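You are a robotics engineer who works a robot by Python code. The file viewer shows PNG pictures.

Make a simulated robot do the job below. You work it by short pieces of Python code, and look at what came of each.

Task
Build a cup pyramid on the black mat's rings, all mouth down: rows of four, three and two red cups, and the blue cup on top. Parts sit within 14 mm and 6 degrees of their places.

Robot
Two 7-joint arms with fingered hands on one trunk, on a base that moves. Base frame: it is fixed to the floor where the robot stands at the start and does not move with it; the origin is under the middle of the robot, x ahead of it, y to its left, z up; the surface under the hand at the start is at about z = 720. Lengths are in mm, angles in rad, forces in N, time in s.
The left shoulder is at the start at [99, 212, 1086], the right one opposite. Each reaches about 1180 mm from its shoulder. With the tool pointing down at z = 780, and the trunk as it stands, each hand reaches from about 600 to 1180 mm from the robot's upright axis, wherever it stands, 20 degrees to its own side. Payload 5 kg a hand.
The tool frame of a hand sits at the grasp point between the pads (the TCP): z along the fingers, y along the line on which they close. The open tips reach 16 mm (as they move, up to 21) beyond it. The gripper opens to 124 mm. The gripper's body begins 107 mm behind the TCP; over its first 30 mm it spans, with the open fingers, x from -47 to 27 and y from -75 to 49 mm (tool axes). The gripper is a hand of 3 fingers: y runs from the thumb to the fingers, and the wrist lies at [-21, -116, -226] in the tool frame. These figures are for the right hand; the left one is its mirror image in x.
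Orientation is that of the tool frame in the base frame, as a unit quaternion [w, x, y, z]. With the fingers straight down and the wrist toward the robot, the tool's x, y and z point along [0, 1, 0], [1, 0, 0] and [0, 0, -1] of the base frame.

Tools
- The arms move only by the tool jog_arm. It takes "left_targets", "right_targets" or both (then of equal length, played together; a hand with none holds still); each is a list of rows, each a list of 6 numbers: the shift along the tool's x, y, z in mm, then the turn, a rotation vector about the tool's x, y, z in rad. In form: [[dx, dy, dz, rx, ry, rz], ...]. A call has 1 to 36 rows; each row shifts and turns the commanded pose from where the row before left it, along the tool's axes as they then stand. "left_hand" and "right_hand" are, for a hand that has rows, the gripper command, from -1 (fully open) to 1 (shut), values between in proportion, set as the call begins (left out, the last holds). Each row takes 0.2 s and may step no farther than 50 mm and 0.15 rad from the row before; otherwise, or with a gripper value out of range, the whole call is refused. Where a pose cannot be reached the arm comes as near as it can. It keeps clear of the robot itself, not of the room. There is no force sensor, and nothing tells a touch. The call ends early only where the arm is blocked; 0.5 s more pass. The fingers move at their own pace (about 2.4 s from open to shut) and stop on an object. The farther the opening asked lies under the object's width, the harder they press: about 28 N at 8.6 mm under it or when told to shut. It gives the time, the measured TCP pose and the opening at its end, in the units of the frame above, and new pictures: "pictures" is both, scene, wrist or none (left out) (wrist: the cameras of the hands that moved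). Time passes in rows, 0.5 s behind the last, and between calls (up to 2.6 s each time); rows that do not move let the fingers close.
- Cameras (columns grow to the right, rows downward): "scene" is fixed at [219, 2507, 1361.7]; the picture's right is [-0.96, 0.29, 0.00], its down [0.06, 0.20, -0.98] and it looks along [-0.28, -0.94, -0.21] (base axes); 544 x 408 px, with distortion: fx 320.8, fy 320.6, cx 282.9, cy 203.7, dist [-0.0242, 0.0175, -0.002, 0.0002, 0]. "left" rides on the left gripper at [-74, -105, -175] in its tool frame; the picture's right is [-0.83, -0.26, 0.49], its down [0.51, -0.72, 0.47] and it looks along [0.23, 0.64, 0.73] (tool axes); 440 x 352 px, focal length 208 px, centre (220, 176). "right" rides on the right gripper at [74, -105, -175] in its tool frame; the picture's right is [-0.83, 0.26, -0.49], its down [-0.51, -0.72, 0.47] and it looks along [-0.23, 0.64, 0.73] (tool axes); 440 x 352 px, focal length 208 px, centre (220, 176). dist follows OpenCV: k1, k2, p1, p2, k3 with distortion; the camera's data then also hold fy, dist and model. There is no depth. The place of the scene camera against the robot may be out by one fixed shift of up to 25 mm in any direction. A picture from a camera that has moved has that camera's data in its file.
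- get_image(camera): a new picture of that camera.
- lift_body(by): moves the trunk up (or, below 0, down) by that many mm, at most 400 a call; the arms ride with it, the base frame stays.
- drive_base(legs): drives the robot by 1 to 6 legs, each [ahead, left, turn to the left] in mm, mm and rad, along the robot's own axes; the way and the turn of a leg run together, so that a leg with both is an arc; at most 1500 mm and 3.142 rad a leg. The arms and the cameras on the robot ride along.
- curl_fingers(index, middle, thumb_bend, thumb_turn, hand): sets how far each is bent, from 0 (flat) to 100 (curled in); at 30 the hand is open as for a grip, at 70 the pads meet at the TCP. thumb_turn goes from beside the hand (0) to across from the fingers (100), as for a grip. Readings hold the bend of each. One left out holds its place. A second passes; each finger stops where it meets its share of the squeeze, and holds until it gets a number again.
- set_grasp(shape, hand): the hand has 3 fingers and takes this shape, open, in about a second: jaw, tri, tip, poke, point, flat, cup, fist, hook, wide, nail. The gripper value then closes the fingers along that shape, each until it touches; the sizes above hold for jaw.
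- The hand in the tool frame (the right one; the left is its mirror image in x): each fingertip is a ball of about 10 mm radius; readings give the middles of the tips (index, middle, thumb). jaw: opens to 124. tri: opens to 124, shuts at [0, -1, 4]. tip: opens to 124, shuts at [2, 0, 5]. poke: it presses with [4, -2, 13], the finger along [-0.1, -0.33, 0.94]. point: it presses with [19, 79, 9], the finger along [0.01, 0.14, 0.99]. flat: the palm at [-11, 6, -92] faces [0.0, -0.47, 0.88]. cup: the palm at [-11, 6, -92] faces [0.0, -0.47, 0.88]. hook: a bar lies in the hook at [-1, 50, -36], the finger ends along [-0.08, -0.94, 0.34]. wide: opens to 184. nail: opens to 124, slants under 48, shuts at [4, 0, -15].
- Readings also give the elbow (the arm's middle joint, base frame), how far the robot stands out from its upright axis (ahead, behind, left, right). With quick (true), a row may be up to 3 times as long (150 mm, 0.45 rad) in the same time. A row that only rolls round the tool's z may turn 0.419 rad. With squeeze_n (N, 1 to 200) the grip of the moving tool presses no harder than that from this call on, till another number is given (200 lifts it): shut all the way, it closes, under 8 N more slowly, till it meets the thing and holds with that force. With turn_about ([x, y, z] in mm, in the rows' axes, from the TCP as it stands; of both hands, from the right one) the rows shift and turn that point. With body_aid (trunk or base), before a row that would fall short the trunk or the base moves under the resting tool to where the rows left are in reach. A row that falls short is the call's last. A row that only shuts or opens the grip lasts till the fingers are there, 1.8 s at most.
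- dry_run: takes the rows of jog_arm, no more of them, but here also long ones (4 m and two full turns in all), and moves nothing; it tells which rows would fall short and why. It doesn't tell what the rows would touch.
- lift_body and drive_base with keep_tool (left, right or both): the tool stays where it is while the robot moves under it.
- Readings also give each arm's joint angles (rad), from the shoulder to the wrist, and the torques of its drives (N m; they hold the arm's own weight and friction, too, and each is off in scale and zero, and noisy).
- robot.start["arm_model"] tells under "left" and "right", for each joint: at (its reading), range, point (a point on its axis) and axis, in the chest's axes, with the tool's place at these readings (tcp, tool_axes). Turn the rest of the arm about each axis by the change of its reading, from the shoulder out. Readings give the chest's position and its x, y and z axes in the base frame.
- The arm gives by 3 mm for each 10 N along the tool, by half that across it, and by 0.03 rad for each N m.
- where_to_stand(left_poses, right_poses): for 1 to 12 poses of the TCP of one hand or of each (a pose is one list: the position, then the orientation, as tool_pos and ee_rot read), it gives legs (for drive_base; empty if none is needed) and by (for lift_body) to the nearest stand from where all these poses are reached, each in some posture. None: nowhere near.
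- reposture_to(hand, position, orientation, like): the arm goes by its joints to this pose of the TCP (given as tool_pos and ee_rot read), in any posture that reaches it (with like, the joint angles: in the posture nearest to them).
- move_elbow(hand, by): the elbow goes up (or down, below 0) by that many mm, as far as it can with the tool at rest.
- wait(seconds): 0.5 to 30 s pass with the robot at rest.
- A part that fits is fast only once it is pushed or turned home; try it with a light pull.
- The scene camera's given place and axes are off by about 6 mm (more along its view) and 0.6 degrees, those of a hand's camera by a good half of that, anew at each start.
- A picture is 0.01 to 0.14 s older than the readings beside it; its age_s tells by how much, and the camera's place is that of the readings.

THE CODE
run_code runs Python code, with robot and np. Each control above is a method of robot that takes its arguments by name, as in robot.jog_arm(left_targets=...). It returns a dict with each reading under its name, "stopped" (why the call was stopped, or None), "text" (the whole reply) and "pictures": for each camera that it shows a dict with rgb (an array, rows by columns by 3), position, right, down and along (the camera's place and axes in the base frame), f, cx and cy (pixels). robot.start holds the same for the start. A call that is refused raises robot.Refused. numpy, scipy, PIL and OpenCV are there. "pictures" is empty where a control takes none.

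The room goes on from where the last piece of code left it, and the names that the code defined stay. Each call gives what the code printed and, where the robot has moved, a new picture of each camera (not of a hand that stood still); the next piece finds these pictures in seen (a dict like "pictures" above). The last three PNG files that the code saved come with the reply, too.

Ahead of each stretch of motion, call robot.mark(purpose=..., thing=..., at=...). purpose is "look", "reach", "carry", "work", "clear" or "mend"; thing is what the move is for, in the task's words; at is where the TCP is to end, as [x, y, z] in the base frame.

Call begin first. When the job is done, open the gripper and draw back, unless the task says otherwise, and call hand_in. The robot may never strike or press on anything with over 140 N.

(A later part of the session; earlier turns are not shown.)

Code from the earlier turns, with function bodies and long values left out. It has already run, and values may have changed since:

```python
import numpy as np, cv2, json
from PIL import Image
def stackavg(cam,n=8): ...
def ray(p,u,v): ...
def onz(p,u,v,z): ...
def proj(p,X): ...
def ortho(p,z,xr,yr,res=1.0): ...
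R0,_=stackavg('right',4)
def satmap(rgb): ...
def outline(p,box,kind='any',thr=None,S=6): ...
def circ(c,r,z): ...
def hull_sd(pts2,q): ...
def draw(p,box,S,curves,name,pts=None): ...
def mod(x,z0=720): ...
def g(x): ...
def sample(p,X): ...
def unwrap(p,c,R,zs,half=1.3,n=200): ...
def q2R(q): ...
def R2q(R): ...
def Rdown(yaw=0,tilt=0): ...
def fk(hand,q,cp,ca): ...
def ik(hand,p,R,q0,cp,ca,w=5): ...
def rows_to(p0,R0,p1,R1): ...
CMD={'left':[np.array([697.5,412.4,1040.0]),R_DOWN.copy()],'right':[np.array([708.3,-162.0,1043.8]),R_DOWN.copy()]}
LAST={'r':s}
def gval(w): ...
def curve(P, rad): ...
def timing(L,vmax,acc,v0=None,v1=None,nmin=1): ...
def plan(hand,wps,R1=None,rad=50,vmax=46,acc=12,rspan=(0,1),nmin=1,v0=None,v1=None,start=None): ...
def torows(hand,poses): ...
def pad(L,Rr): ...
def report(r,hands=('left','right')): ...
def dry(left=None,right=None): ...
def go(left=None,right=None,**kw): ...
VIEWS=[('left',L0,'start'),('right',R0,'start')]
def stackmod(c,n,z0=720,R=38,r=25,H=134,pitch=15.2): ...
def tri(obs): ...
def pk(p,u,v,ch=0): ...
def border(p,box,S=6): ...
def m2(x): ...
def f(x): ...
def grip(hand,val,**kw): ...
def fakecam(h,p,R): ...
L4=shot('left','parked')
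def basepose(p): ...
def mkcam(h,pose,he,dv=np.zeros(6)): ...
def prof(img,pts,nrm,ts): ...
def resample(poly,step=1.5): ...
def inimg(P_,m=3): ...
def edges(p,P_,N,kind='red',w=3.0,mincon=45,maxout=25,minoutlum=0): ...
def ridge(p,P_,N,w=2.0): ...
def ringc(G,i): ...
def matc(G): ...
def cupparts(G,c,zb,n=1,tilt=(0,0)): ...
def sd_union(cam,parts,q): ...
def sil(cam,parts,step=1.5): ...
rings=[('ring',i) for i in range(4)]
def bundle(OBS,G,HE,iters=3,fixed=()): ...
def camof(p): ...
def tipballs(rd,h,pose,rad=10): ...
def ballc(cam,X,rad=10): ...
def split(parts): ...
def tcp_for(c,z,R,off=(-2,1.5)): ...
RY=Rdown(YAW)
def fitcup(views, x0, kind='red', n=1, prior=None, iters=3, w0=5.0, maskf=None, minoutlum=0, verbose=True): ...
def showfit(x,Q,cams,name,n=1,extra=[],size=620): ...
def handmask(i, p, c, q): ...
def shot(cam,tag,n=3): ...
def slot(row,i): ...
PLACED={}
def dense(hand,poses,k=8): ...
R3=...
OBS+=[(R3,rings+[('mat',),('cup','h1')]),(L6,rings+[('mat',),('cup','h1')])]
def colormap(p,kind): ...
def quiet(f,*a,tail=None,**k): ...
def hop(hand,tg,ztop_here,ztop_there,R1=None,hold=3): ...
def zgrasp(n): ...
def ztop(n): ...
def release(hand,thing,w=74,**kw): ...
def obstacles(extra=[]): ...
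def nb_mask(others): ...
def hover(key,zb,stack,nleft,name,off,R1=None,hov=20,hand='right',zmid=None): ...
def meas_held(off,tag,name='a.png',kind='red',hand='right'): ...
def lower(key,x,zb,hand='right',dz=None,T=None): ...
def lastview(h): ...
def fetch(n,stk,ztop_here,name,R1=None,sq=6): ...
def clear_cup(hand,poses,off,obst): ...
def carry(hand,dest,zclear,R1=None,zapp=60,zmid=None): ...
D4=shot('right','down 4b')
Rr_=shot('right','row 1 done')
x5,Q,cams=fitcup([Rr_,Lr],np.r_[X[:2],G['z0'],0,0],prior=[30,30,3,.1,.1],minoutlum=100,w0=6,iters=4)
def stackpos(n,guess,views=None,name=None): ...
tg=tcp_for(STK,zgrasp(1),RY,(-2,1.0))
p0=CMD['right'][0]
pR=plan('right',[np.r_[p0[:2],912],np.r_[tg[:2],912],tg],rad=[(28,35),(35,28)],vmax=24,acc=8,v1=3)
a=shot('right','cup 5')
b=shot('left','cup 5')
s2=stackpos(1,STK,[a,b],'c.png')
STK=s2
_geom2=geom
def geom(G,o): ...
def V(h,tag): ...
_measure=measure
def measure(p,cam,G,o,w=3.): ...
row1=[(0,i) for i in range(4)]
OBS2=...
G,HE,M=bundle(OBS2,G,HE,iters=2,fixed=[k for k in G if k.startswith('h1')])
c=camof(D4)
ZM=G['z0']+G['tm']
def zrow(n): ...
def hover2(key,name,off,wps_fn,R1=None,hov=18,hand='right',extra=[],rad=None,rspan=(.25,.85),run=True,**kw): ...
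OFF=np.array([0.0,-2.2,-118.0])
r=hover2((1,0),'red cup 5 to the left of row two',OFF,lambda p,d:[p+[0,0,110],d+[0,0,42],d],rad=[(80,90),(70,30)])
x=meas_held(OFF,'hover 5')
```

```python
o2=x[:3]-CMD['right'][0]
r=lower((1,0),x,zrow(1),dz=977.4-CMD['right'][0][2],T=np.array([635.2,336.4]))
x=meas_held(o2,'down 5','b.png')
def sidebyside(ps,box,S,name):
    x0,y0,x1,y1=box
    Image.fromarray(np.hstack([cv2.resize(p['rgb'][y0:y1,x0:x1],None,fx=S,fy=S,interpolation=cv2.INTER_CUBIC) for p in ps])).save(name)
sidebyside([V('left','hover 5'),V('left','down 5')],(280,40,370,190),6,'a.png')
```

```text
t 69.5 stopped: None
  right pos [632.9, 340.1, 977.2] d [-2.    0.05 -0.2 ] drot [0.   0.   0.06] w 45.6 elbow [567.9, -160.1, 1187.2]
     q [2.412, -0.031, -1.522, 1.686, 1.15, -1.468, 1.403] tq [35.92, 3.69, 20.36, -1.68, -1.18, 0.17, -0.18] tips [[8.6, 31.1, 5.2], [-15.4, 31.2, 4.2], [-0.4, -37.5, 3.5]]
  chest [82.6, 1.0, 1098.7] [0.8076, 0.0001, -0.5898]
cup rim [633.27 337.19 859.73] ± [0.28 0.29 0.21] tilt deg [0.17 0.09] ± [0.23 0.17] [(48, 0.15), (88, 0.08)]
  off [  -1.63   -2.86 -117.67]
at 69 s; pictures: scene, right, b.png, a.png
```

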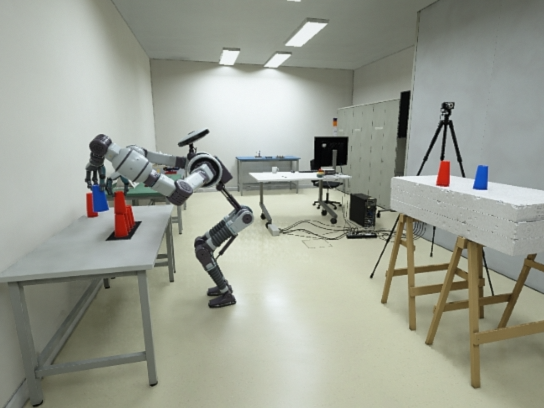

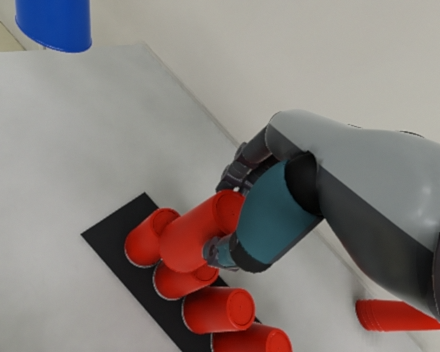

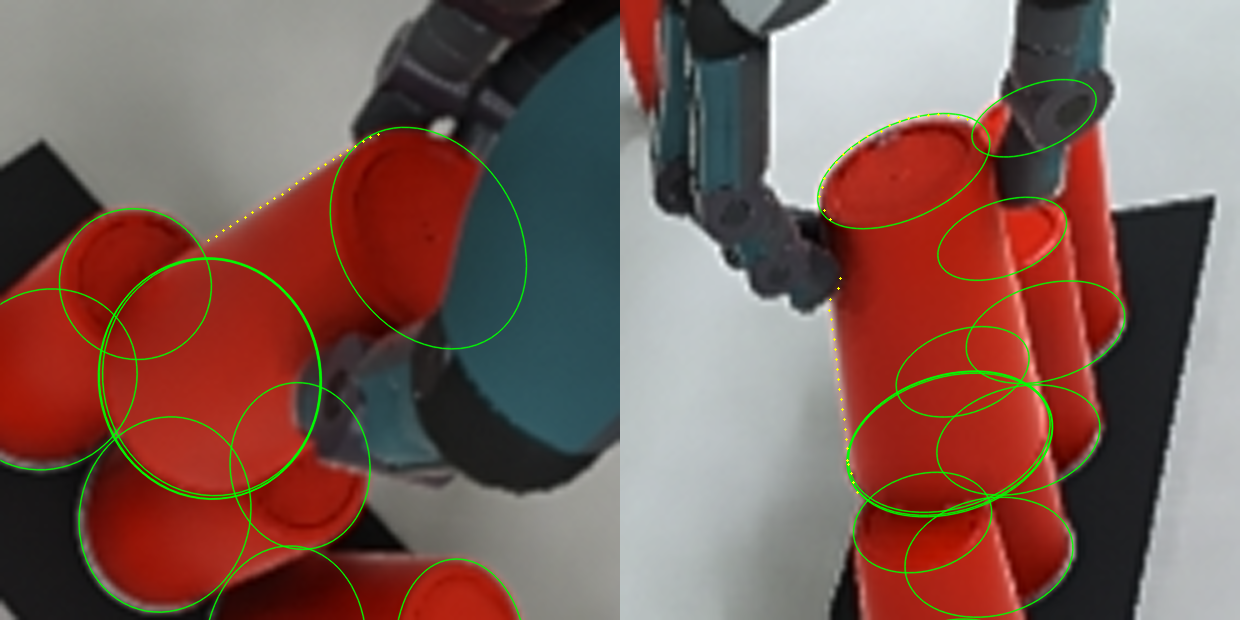

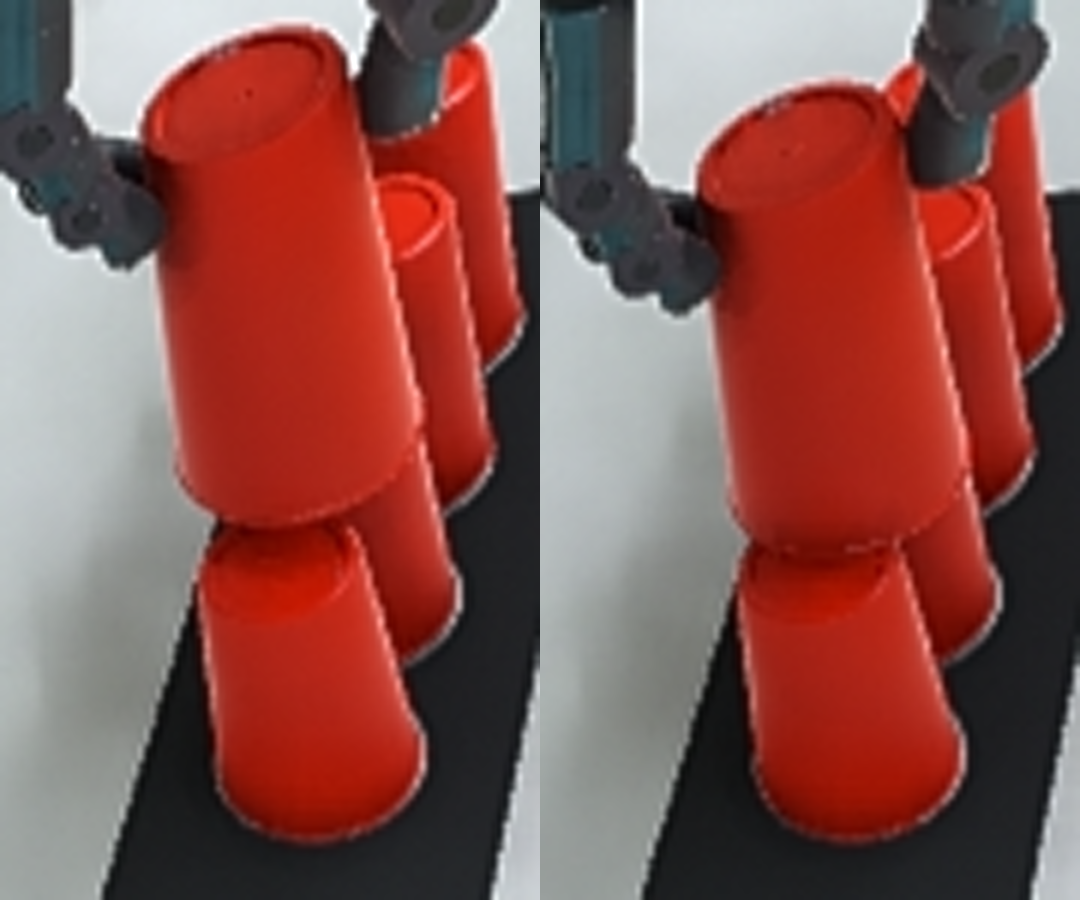

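```python
PLACED[(1,0)]=np.r_[x[:2],zrow(1)]
ims=[]
for p in (R0,V('right','over stack 5'),L4):
    c=camof(p);im=ortho(c,G['z0'],(880,1120),(-400,500),.75).copy()
    for xx in range(900,1120,20):
        yy=int((1120-xx)/.75);cv2.line(im,(0,yy),(30,yy),(0,200,0),1);cv2.putText(im,str(xx),(32,yy+4),0,.4,(0,120,0))
        for y_ in (300,100,-100,-200,-300): cv2.line(im,(int((500-y_)/.75)-4,yy),(int((500-y_)/.75)+4,yy),(0,200,0),1)
    ims.append(im)
Image.fromarray(np.vstack(ims)).save('a.png')
Sn=shot('scene','now',4)
g=Sn['rgb'][200:408,0:220].astype(float);g=np.clip((g/255)**.7*255,0,255).astype(np.uint8)
Image.fromarray(g).resize((1100,1040),Image.BICUBIC).save('b.png')
```

```text
at 69 s; pictures: a.png, b.png
```

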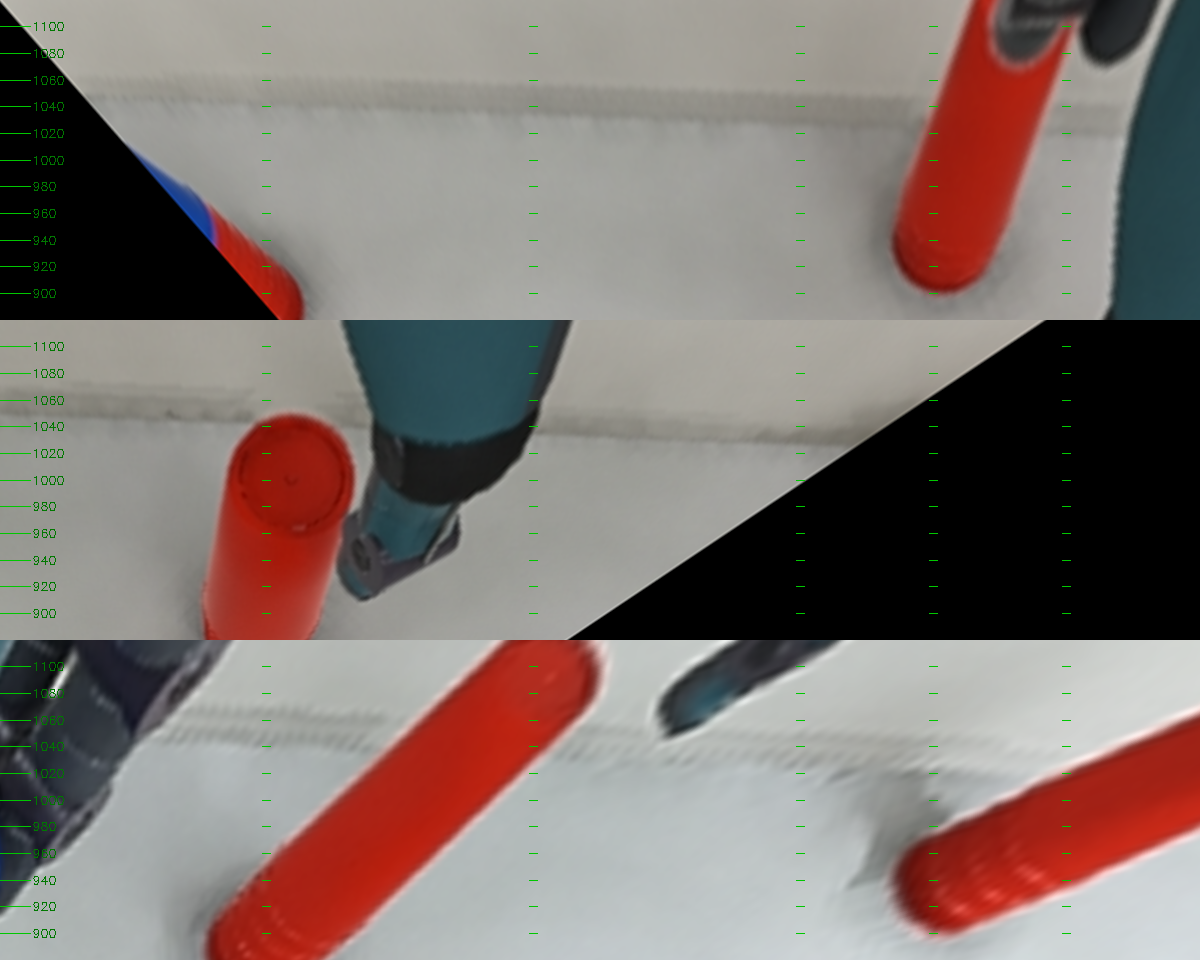

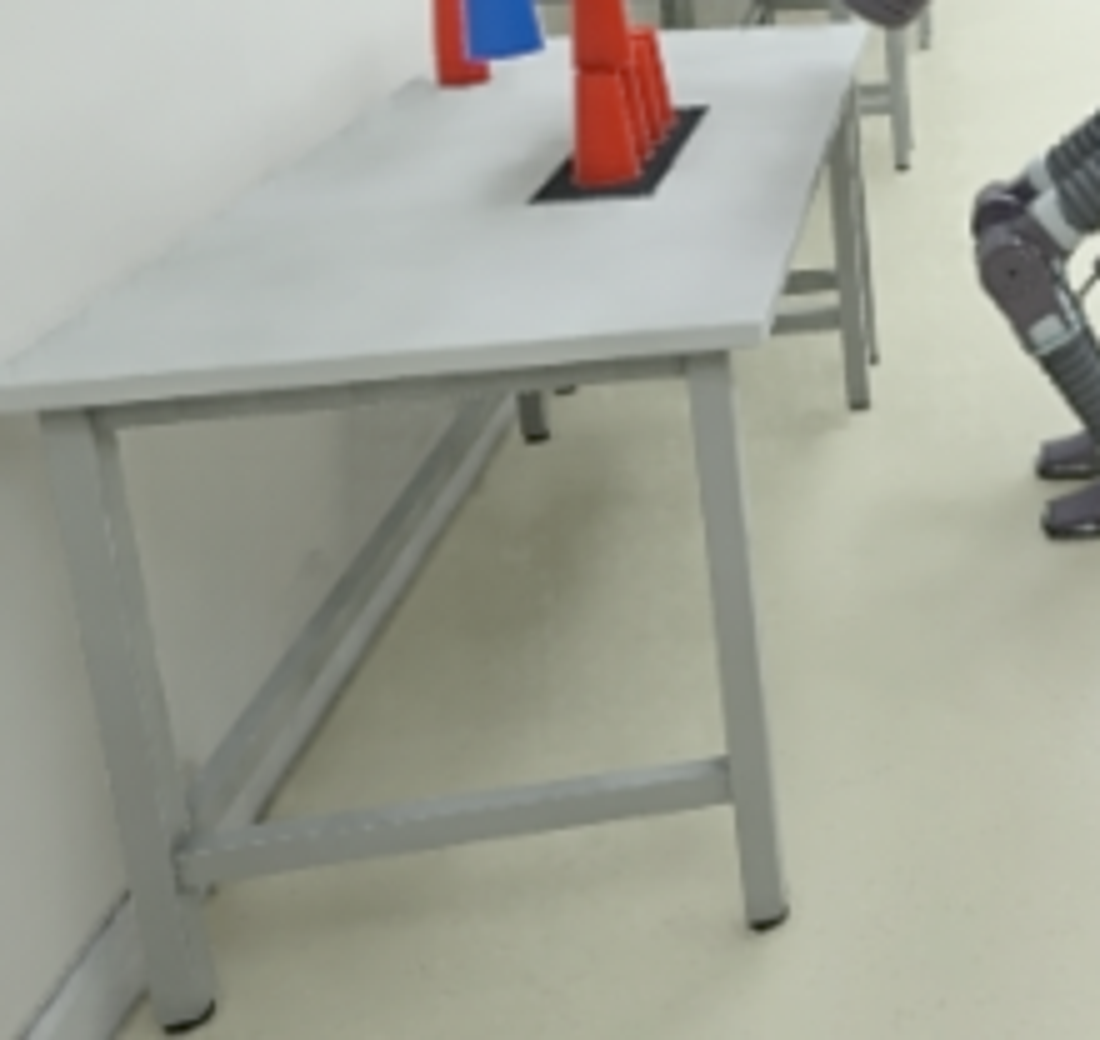

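```python
print('baseboard foot',onz(Sn,np.array([22.5,29.]),np.array([407.,397.5]),0),'leg foot',onz(Sn,38.,405.5,0), 'mat corners',onz(Sn,np.array([105.5,130.5]),np.array([240,238.7]),723),matc(G))
print('table far edge',onz(Sn,np.array([2.,30,60]),np.array([273.,252.5,232.3]),721))
p=V('left','cup 5');c=camof(p);rd=p['read'];Rt=RY;pt=np.array(rd['right_tool_pos'])
curves=[]
def toolline(a,b): return np.array([pt+Rt@np.array(a,float),pt+Rt@np.array(b,float)])
for yy in (60,70,80,90): curves.append(toolline((9,yy,10),(9,yy,-120)))
for zz in (0,-40,-80): curves.append(toolline((9,50,zz),(9,100,zz)))
draw(c,(190,40,290,150),9,curves,'a.png');
```

```text
baseboard foot [[1095.31  797.41    0.  ]
 [1091.67  735.9     0.  ]] leg foot [1024.    810.37    0.  ] mat corners [[728.96 351.95 723.  ]
 [581.77 367.56 723.  ]] [[693.7   44.37 723.66]
 [554.13  49.81 723.66]
 [570.42 468.51 723.66]
 [710.   463.07 723.66]]
table far edge [[1090.86  759.7   721.  ]
 [1087.62  473.02  721.  ]
 [1066.14   74.78  721.  ]]
at 69 s; pictures: a.png
```

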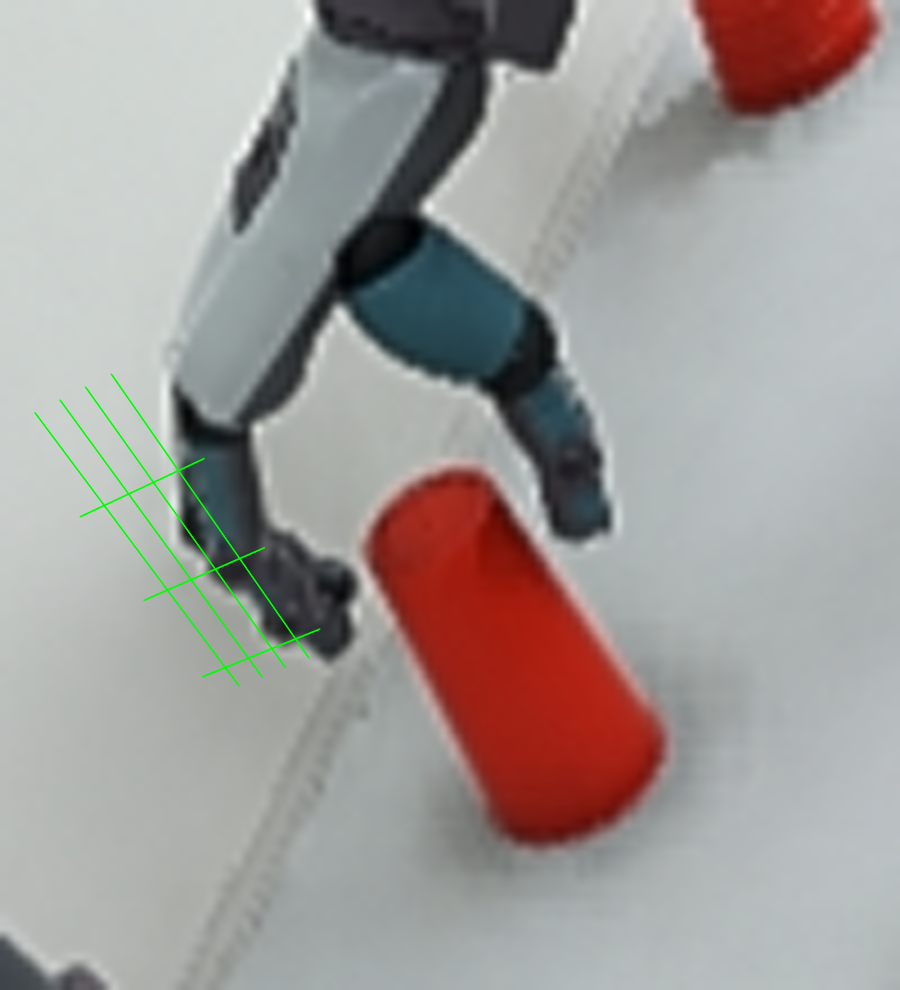

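```python
def zgrasp(n): return 900.6-(5-n)*G['pitch']
def approach(n,stk,ztop_here,name,R1=None):
    R1=CMD['right'][1] if R1 is None else R1
    tg=tcp_for(stk,zgrasp(n),R1,(-2,1.0));p0=CMD['right'][0]
    z1=ztop_here+31;pre=np.r_[tg[:2],ztop(n)+30]
    u=tg[:2]-p0[:2];u/=np.linalg.norm(u)
    wps=[np.r_[p0[:2],z1+25],np.r_[p0[:2]+170*u,z1+20],np.r_[tg[:2],ztop(n)+62],pre]
    pR=[tuple(CMD['right'])]*3+plan('right',wps,R1,rad=[(25,50),(70,80),(70,28)],acc=11,v1=4,rspan=(.2,.8))
    t=quiet(dry,right=pR);assert 'every row' in t,t
    robot.mark(purpose='reach',thing=name,at=[float(v) for v in tg])
    return go(right=pR,right_hand=gval(74))
def checkplaced(view,keys,name=None):
    # fit each standing cup's x, y, z in one picture, against the outline of the whole pile
    c=camof(view);P0=np.array([PLACED[k] for k in keys])
    allp=lambda Pp: sum([cupparts(G,v[:2],v[2]) for v in Pp],[])
    P_,N=sil(c,allp(P0),1.0);q=edges(view,P_,N,'red',3.)
    e=sd_union(c,allp(P0),q);own=np.argmin([sd_union(c,allp([v]),q) for v in P0],0)
    print('outline px',{k:(int((own==i).sum()),round(float(np.percentile(np.abs(e[own==i]),80)),2) if (own==i).any() else None) for i,k in enumerate(keys)})
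    if name:
        uv=proj(c,np.vstack(allp(P0)));lo=np.clip(uv.min(0)-12,0,None).astype(int);hi=np.minimum(uv.max(0)+12,[440,352]).astype(int)
        draw(c,(lo[0],lo[1],hi[0],hi[1]),900/max(hi-lo),[circ(v,G['r'],v[2]+G['H']) for v in P0]+[circ(v,G['R'],v[2]+1) for v in P0],name)
STK2=stackpos(4,(G['cx'],G['cy']));assert np.linalg.norm(STK2-[G['cx'],G['cy']])<6
STK2=np.array([G['cx'],G['cy']])
r=approach(4,STK2,zrow(2),'red cup 6 on the right stack')
a=shot('right','over stack R4');b=shot('left','over stack R4')
s2=stackpos(4,STK2,[a],'c.png');print(s2-STK2)
checkplaced(b,list(PLACED),'a.png')
```

```text
cup rim [ 937.06 -205.85  721.12] ± [1.48 3.22 0.01] tilt deg [-0. -0.] ± [0.01 0.01] [(70, 0.14)]
t 75.4 stopped: None
  right pos [934.6, -205.3, 931.9] d [ 0.3  -1.1  -0.16] drot [-0.09  0.07  0.06] w 73.8 elbow [470.1, -513.5, 1098.9]
     q [2.224, 0.756, -1.456, 1.44, 1.346, -1.096, 0.375] tq [44.02, -1.06, 21.23, 2.01, -0.42, 1.31, -0.01] tips [[9.3, 47.7, 4.2], [-14.4, 47.7, 5.0], [0.4, -47.5, 3.0]]
  chest [82.5, 0.4, 1099.2] [0.8082, -0.0001, -0.589]
cup rim [ 936.04 -206.51  721.12] ± [0.16 0.12 0.01] tilt deg [-0. -0.] ± [0.01 0.01] [(190, 0.14)]
[ 0.11 -0.77]
outline px {(0, 0): (102, 0.28), (0, 1): (29, 0.35), (0, 2): (27, 0.31), (0, 3): (81, 0.29), (1, 0): (101, 0.45)}
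at 75 s; pictures: scene, right, c.png, a.png
```

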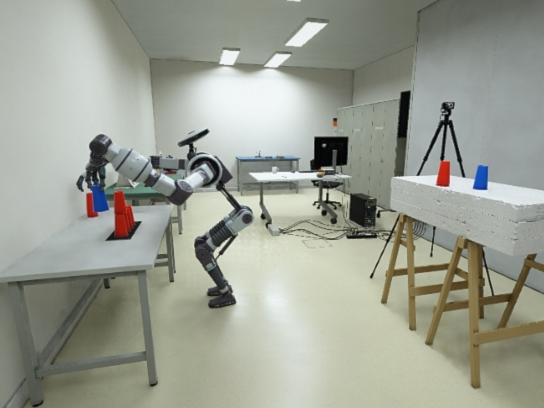

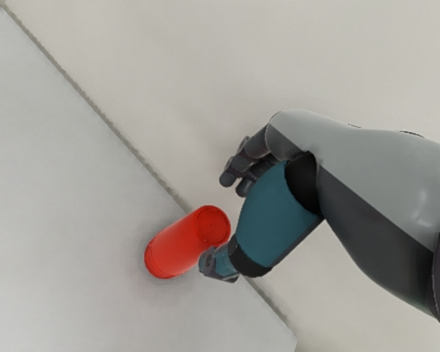

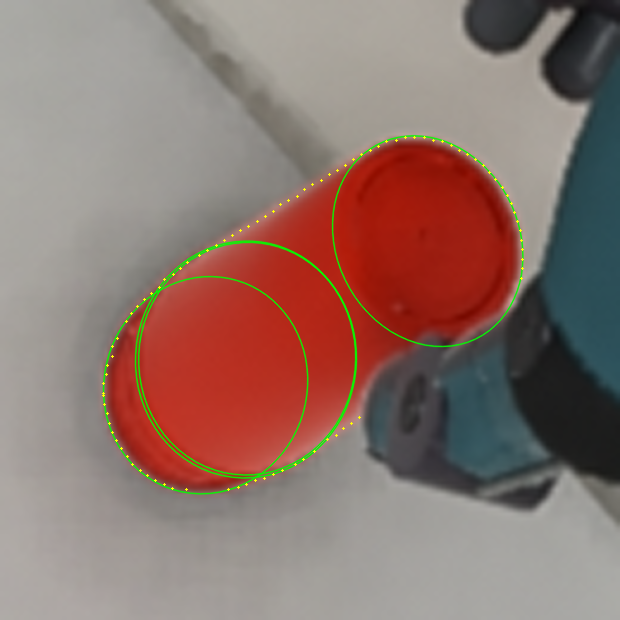

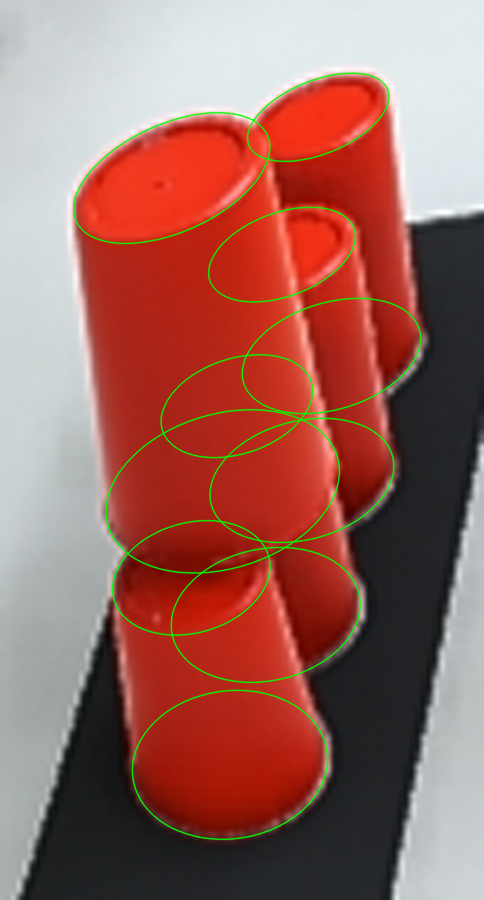

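```python
def take(n,stk,sq=6):
    tg=tcp_for(stk,zgrasp(n),CMD['right'][1],(-2,1.0));p0=CMD['right'][0]
    r=go(right=plan('right',[tg],vmax=22,acc=10,v1=3))
    a=shot('right','at stack');s2=stackpos(n,stk,[a],None)
    assert np.linalg.norm(s2-stk)<3.5 and r['stopped'] is None
    r=grip('right',1,squeeze_n=sq);assert 36<r['right_width']<54
    return s2
STK2=take(4,s2)
OFF=np.array([0.0,-2.5,-118.2])
def wp_from_stack(nleft,off,zover=0):
    def f(p,d):
        zt=max(ztop(nleft)+10-off[2]+34,d[2]+zover) if nleft else d[2]+zover
        return [np.r_[p[:2],zt],d+[0,0,42],d]
    return f
r=hover2((1,1),'red cup 6 to the middle of row two',OFF,wp_from_stack(3,OFF),rad=[(32,50),(70,30)],extra=[(STK2[0],STK2[1],G['z0'],3)])
x=meas_held(OFF,'hover 6');print(slot(1,1))
```

```text
t 76.6 stopped: None
  right pos [932.0, -204.8, 883.3] d [-2.42  0.18 -1.91] drot [-0.09  0.07  0.06] w 73.8 elbow [470.1, -517.0, 1074.1]
     q [2.159, 0.764, -1.457, 1.456, 1.297, -1.047, 0.393] tq [42.83, 1.46, 20.72, 1.37, -0.34, 1.28, -0.16] tips [[9.3, 47.7, 4.2], [-14.4, 47.7, 5.0], [0.4, -47.5, 3.0]]
  chest [82.8, 0.4, 1099.1] [0.808, -0.0001, -0.5892]
cup rim [ 937.35 -206.31  721.12] ± [0.15 0.1  0.01] tilt deg [ 0. -0.] ± [0.01 0.01] [(159, 0.12)]
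t 78.4 stopped: None
  right pos [932.0, -205.0, 883.4] d [-2.42 -0.02 -1.81] drot [-0.09  0.07  0.06] w 49.1 elbow [470.1, -517.0, 1074.1]
     q [2.159, 0.764, -1.457, 1.456, 1.297, -1.045, 0.393] tq [43.42, -0.79, 22.04, 1.08, -0.37, 1.3, -0.2] tips [[8.9, 33.0, 4.9], [-14.9, 32.0, 5.0], [0.0, -36.0, 3.7]]
  chest [82.8, 0.3, 1099.1] [0.808, 0.0, -0.5892]
20 [632.06 258.94 994.91] gaps [58.9 18.  18.  59.9  6.4  5.7]
t 82.8 stopped: None
  right pos [632.5, 259.1, 994.5] d [ 0.44  0.16 -0.41] drot [-0.16 -0.03  0.06] w 49.0 elbow [566.0, -241.8, 1197.2]
     q [2.435, 0.136, -1.499, 1.852, 1.185, -1.484, 1.396] tq [36.96, 3.42, 20.7, -3.57, -1.61, 0.54, -0.21] tips [[8.3, 32.1, 4.8], [-14.9, 32.0, 5.0], [0.9, -35.6, 2.8]]
  chest [84.0, 0.7, 1097.2] [0.8066, 0.0, -0.5912]
cup rim [633.1  259.4  879.28] ± [0.82 0.27 0.17] tilt deg [ 0.18 -1.04] ± [0.45 0.15] [(54, 0.1), (80, 0.14)]
  off [   1.04    0.46 -115.63]
[632.06 256.44]
at 83 s; pictures: scene, right, a.png
```

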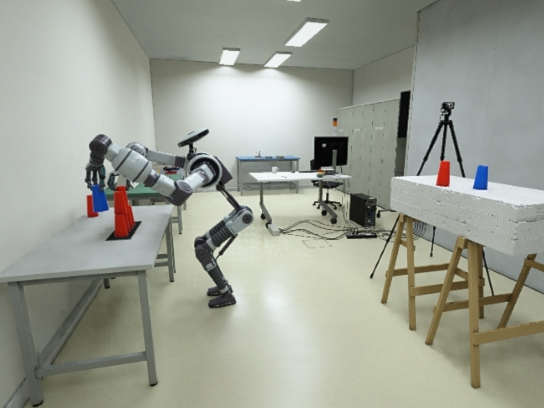

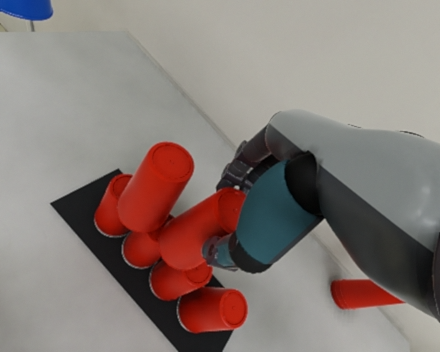

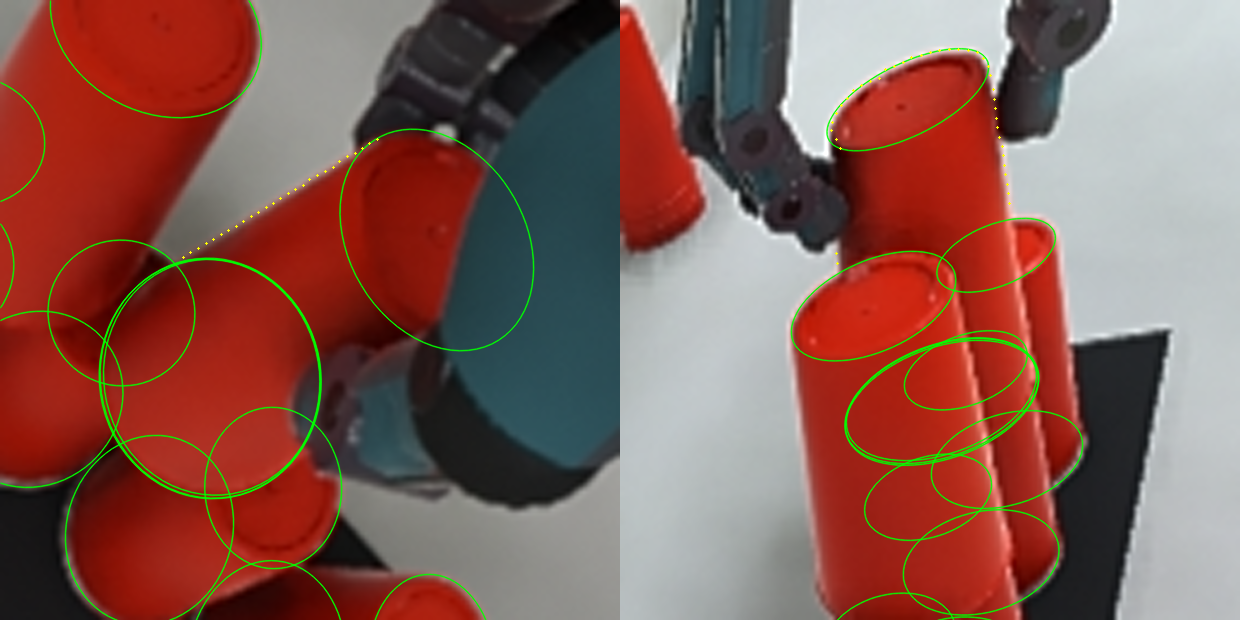

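```python
def enh(p,box,S,curves=[]):
    x0,y0,x1,y1=box
    f=p['rgb'].astype(np.float32);g=f[...,0]*.5+f[...,1]*1.2+f[...,2]*.8
    g=cv2.resize(g[y0:y1,x0:x1],None,fx=S,fy=S,interpolation=cv2.INTER_CUBIC)
    im=np.repeat(np.clip((g-50)*1.7,0,255).astype(np.uint8)[...,None],3,-1).copy()
    c=camof(p)
    for cv_ in curves:
        uv=(proj(c,cv_)-[x0,y0]+.5)*S-.5
        for q in uv[::2]: cv2.circle(im,(int(round(q[0])),int(round(q[1]))),1,(0,255,0),-1)
    return im
a=lastview('right');box=(140,205,225,285)
Image.fromarray(np.hstack([enh(a,box,7),enh(a,box,7,[cupparts(G,x[:2],x[2],1,x[3:])[0][:72]])])).save('a.png')
```

```text
at 83 s; pictures: a.png
```

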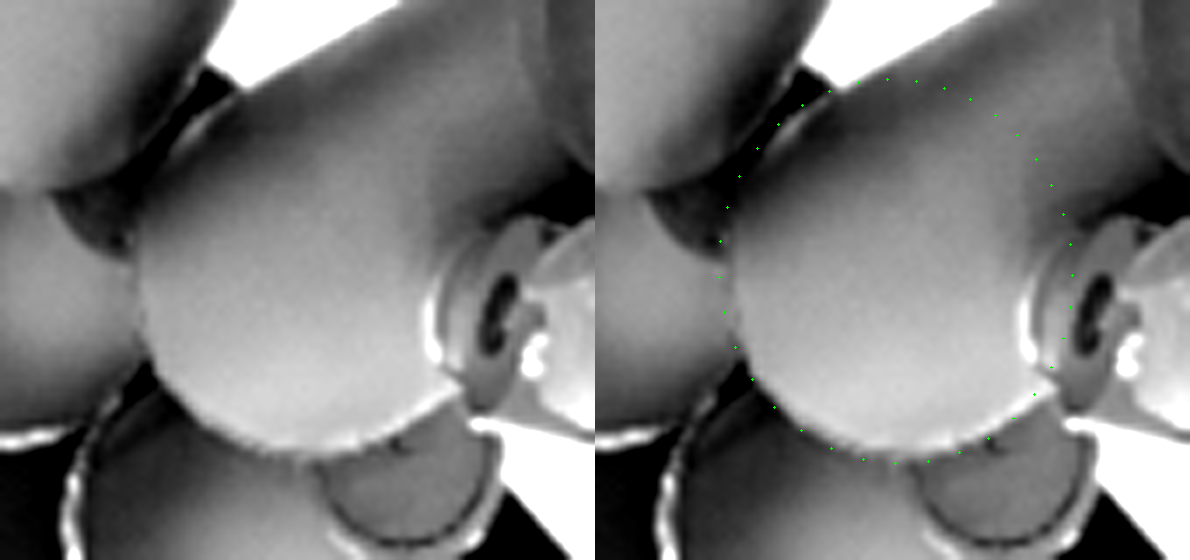

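```python
x[1]-=.8;o2=x[:3]-CMD['right'][0]
r=lower((1,1),x,zrow(1),dz=975.2-CMD['right'][0][2],T=np.array([632.0,255.8]))
x=meas_held(o2,'down 6','b.png')
a=lastview('right')
Image.fromarray(np.hstack([enh(a,box,7),enh(a,box,7,[cupparts(G,x[:2],x[2],1,x[3:])[0][:72]])])).save('a.png')
```

```text
t 83.9 stopped: None
  right pos [631.0, 255.8, 974.6] d [ 0.04 -0.34 -0.6 ] drot [-0.09  0.07  0.06] w 49.0 elbow [567.6, -245.1, 1183.1]
     q [2.409, 0.143, -1.517, 1.873, 1.155, -1.477, 1.412] tq [37.81, 1.43, 20.53, -3.67, -1.17, 0.22, -0.23] tips [[8.3, 32.1, 4.8], [-14.9, 32.0, 5.0], [0.9, -35.6, 2.8]]
  chest [83.8, 0.7, 1097.2] [0.8066, 0.0, -0.5911]
cup rim [631.78 254.51 859.69] ± [1.58 0.37 0.16] tilt deg [ 0.26 -0.07] ± [0.8 0.2] [(47, 0.1), (63, 0.16)]
  off [   0.82   -1.64 -115.51]
at 84 s; pictures: scene, right, b.png, a.png
```

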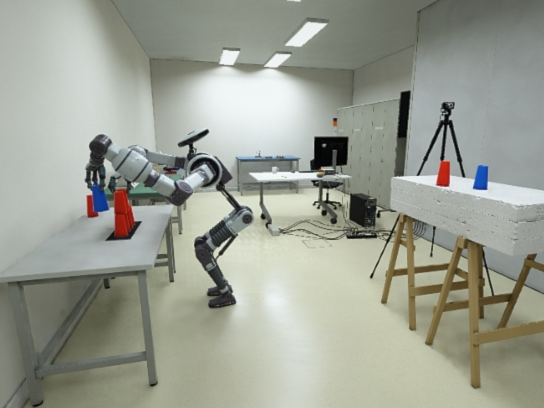

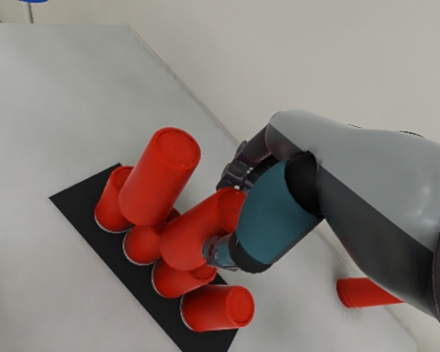

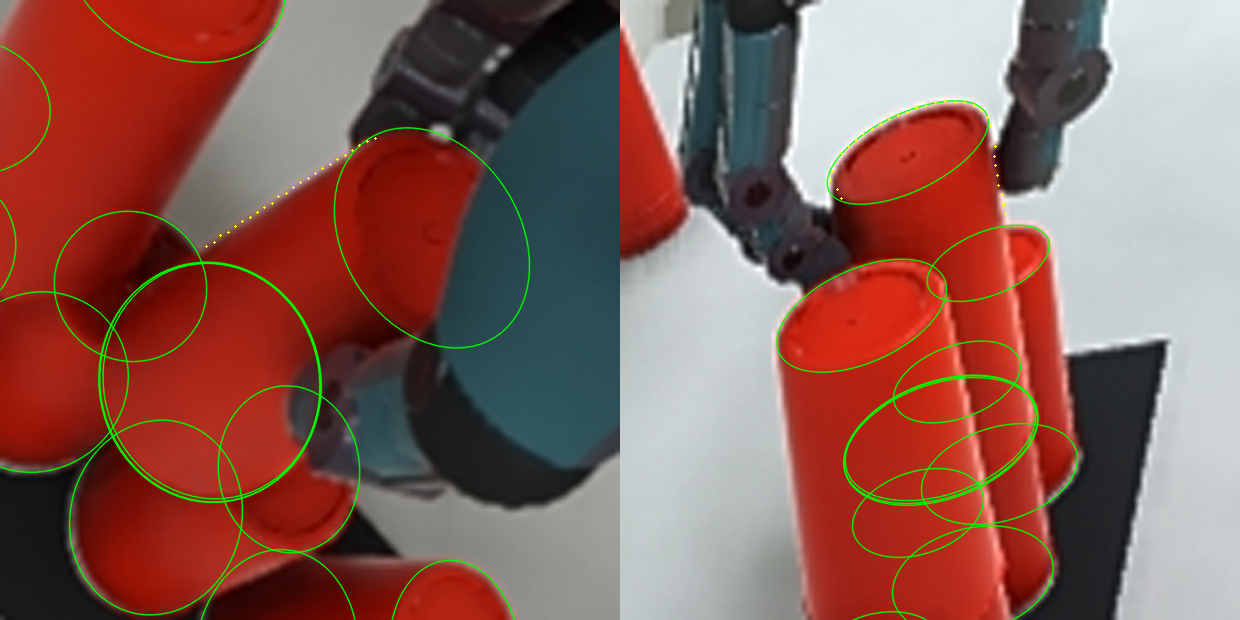

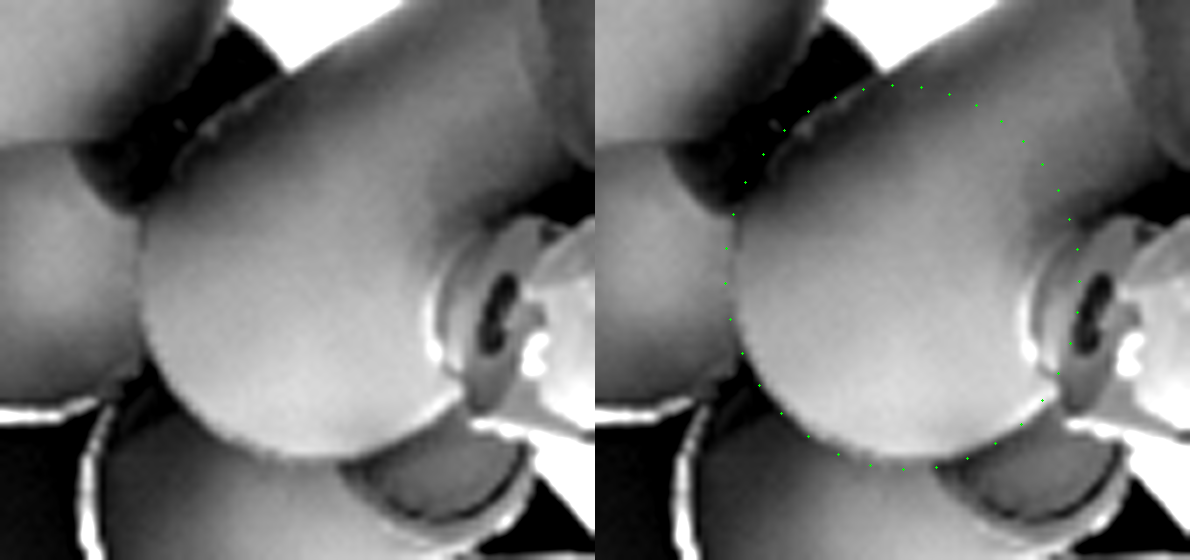

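```python
PLACED[(1,1)]=np.r_[632.2,254.8,zrow(1)]
s1=stackpos(3,STK2);assert np.linalg.norm(s1-STK2)<8
STK2=STK2-[1.0,0]
r=approach(3,STK2,zrow(2),'red cup 7 on the right stack')
a=shot('right','over stack R3');b=shot('left','over stack R3')
s2=stackpos(3,STK2,[a],None);print(s2-STK2)
checkplaced(b,list(PLACED),'c.png')
STK2=take(3,s2)
OFF=np.array([0.3,-1.8,-117.5])
r=hover2((1,2),'red cup 7 to the right of row two',OFF+[0,1.2,0],wp_from_stack(2,OFF,42),rad=[(32,50),(70,30)],extra=[(STK2[0],STK2[1],G['z0'],2)])
x=meas_held(OFF,'hover 7');print(slot(1,2))
a=lastview('right')
Image.fromarray(np.hstack([enh(a,box,7),enh(a,box,7,[cupparts(G,x[:2],x[2],1,x[3:])[0][:72]])])).save('b.png')
```

```text
cup rim [ 934.06 -204.93  721.12] ± [0.47 0.9  0.01] tilt deg [-0. -0.] ± [0.01 0.01] [(103, 0.22)]
t 89.8 stopped: None
  right pos [934.8, -202.6, 915.6] d [ 0.08  2.17 -1.06] drot [-0.09  0.07  0.06] w 71.5 elbow [471.9, -515.0, 1096.1]
     q [2.225, 0.759, -1.482, 1.449, 1.342, -1.072, 0.389] tq [43.11, -1.1, 21.22, 1.67, -0.36, 1.32, -0.11] tips [[8.4, 46.4, 4.6], [-16.5, 45.8, 4.7], [-0.1, -47.8, 3.3]]
  chest [83.3, 0.7, 1095.2] [0.806, 0.0, -0.5919]
cup rim [ 935.8  -207.76  721.12] ± [0.14 0.11 0.01] tilt deg [ 0. -0.] ± [0.01 0.01] [(181, 0.11)]
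[-0.54 -1.45]
outline px {(0, 0): (102, 0.27), (0, 1): (29, 0.4), (0, 2): (26, 0.44), (0, 3): (63, 0.4), (1, 0): (80, 0.5), (1, 1): (77, 0.75)}
t 91.0 stopped: None
  right pos [932.7, -204.3, 869.0] d [-1.48  1.92 -0.81] drot [-0.09  0.07  0.06] w 71.5 elbow [470.0, -519.3, 1072.6]
     q [2.164, 0.766, -1.484, 1.459, 1.297, -1.023, 0.403] tq [44.61, 0.38, 21.49, 0.01, -0.23, 1.12, -0.18] tips [[8.4, 46.4, 4.6], [-16.5, 45.8, 4.7], [-0.1, -47.8, 3.3]]
  chest [83.2, 0.6, 1095.3] [0.8061, 0.0, -0.5918]
cup rim [ 935.9  -207.85  721.12] ± [0.15 0.1  0.01] tilt deg [0. 0.] ± [0.01 0.01] [(158, 0.12)]
t 92.5 stopped: None
  right pos [932.7, -204.5, 869.3] d [-1.48  1.72 -0.51] drot [-0.09  0.07  0.06] w 49.2 elbow [470.0, -519.3, 1072.6]
     q [2.164, 0.766, -1.484, 1.459, 1.297, -1.023, 0.403] tq [42.59, 0.2, 21.1, 2.67, -0.36, 1.38, -0.18] tips [[8.5, 32.9, 5.2], [-16.7, 32.1, 4.7], [0.3, -36.7, 3.4]]
  chest [83.2, 0.6, 1095.2] [0.8061, 0.0, -0.5918]
19 [628.63 176.6  994.21] gaps [137.7  58.2  18.   18.   86.9   4.5  11.1]
t 96.8 stopped: None
  right pos [629.4, 175.9, 993.5] d [ 0.77 -0.7  -0.71] drot [-0.09  0.07  0.06] w 45.9 elbow [553.4, -326.0, 1194.3]
     q [2.431, 0.314, -1.497, 2.007, 1.197, -1.473, 1.377] tq [36.54, 0.8, 20.08, -3.21, -1.36, 0.58, -0.08] tips [[7.7, 30.7, 3.5], [-14.8, 31.7, 4.9], [-0.4, -34.8, 3.4]]
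  chest [82.0, -1.1, 1097.6] [0.8072, 0.0, -0.5902]
cup rim [629.76 174.51 876.56] ± [0.2  0.23 0.86] tilt deg [ 0.37 -0.55] ± [0.17 0.13] [(53, 0.1), (58, 0.06)]
  off [   1.13   -2.09 -117.65]
[628.93 176.  ]
at 97 s; pictures: scene, right, c.png, a.png, b.png
```

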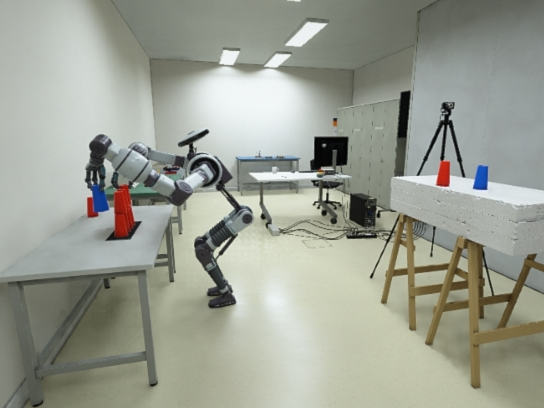

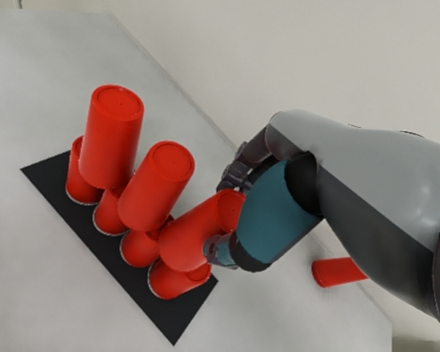

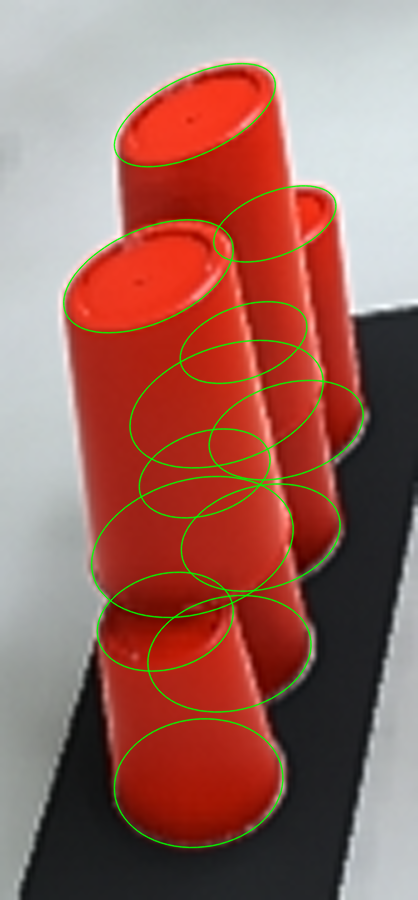

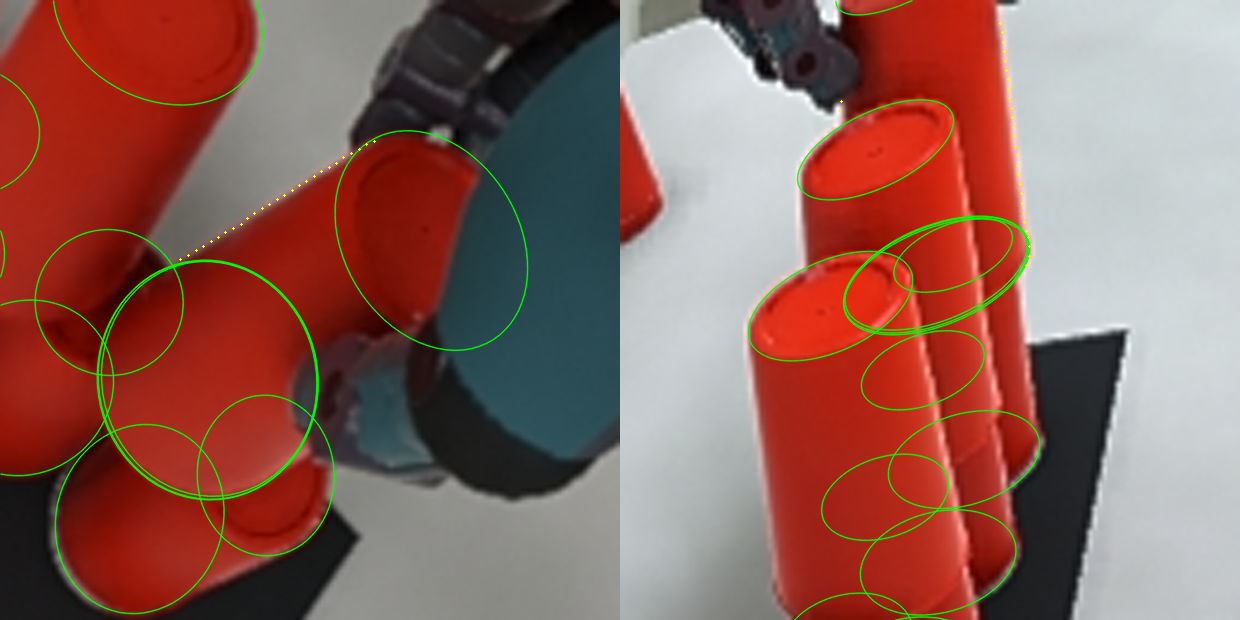

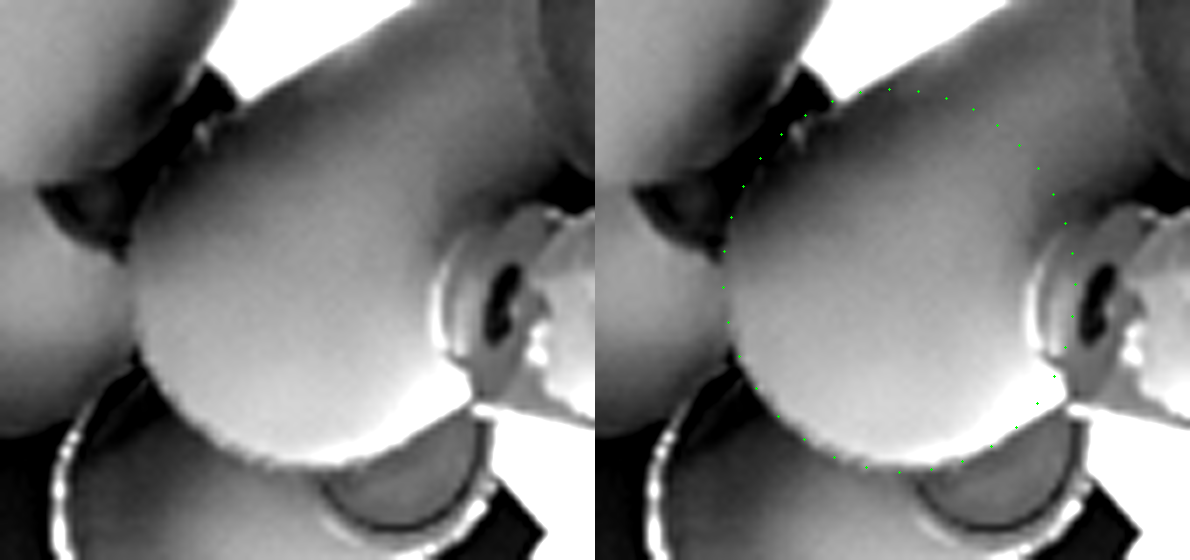

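```python
o2=x[:3]-CMD['right'][0]
r=lower((1,2),x,zrow(1),dz=976.4-CMD['right'][0][2],T=np.array([629.0,174.3]))
x=meas_held(o2,'down 7','b.png')
a=lastview('right')
Image.fromarray(np.hstack([enh(V('right','hover 7'),box,7),enh(a,box,7,[cupparts(G,x[:2],x[2],1,x[3:])[0][:72]])])).save('a.png')
# look ahead: row three and the top, without moving
r=LAST['r'];cp=np.array(r['chest position']);ca=r['chest axes']
for P_ in [(633,298,1160),(630,217,1160)]:
    print(P_,robot.dry_run(right_targets=rows_to(CMD['right'][0],RY,P_,RY))['text'])
for yw in (-.85,-.5,-.2,0):
    print(yw,robot.dry_run(left_targets=rows_to(CMD['left'][0],CMD['left'][1],(650,560,1290),Rdown(-.7))+rows_to(np.array((650,560,1290.)),Rdown(-.7),(632,256,1290),Rdown(yw)))['text'])
```

```text
t 97.7 stopped: None
  right pos [626.8, 177.2, 976.7] d [-1.07  0.81  0.3 ] drot [0.   0.   0.06] w 45.7 elbow [555.5, -325.6, 1186.3]
     q [2.409, 0.312, -1.511, 2.018, 1.166, -1.468, 1.391] tq [35.65, 0.34, 18.47, -3.43, -0.93, 0.26, -0.02] tips [[7.7, 30.7, 3.5], [-16.2, 29.9, 5.1], [-0.4, -34.8, 3.4]]
  chest [81.6, -1.1, 1097.6] [0.8075, 0.0, -0.5899]
cup rim [629.63 173.98 858.63] ± [0.23 0.27 0.45] tilt deg [ 0.04 -0.02] ± [0.18 0.15] [(48, 0.1), (67, 0.07)]
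  off [   1.76   -2.42 -117.77]
(633, 298, 1160) every row is in reach
right fingertips at the last pose, as now bent (base frame): [[658.0, 316.0, 1155.0], [666.0, 293.0, 1154.0], [599.0, 286.0, 1156.0]]
(630, 217, 1160) every row is in reach
right fingertips at the last pose, as now bent (base frame): [[655.0, 235.0, 1155.0], [663.0, 212.0, 1154.0], [596.0, 205.0, 1156.0]]
-0.85 every row is in reach
left fingertips at the last pose, as now bent (base frame): [[642.0, 233.0, 1285.0], [662.0, 248.0, 1285.0], [609.0, 284.0, 1286.0]]
-0.5 every row is in reach
left fingertips at the last pose, as now bent (base frame): [[650.0, 237.0, 1285.0], [663.0, 259.0, 1285.0], [601.0, 274.0, 1286.0]]
-0.2 every row is in reach
left fingertips at the last pose, as now bent (base frame): [[655.0, 243.0, 1285.0], [661.0, 267.0, 1285.0], [598.0, 264.0, 1286.0]]
0 every row is in reach
left fingertips at the last pose, as now bent (base frame): [[657.0, 248.0, 1285.0], [658.0, 273.0, 1285.0], [597.0, 257.0, 1286.0]]
at 98 s; pictures: scene, right, b.png, a.png
```

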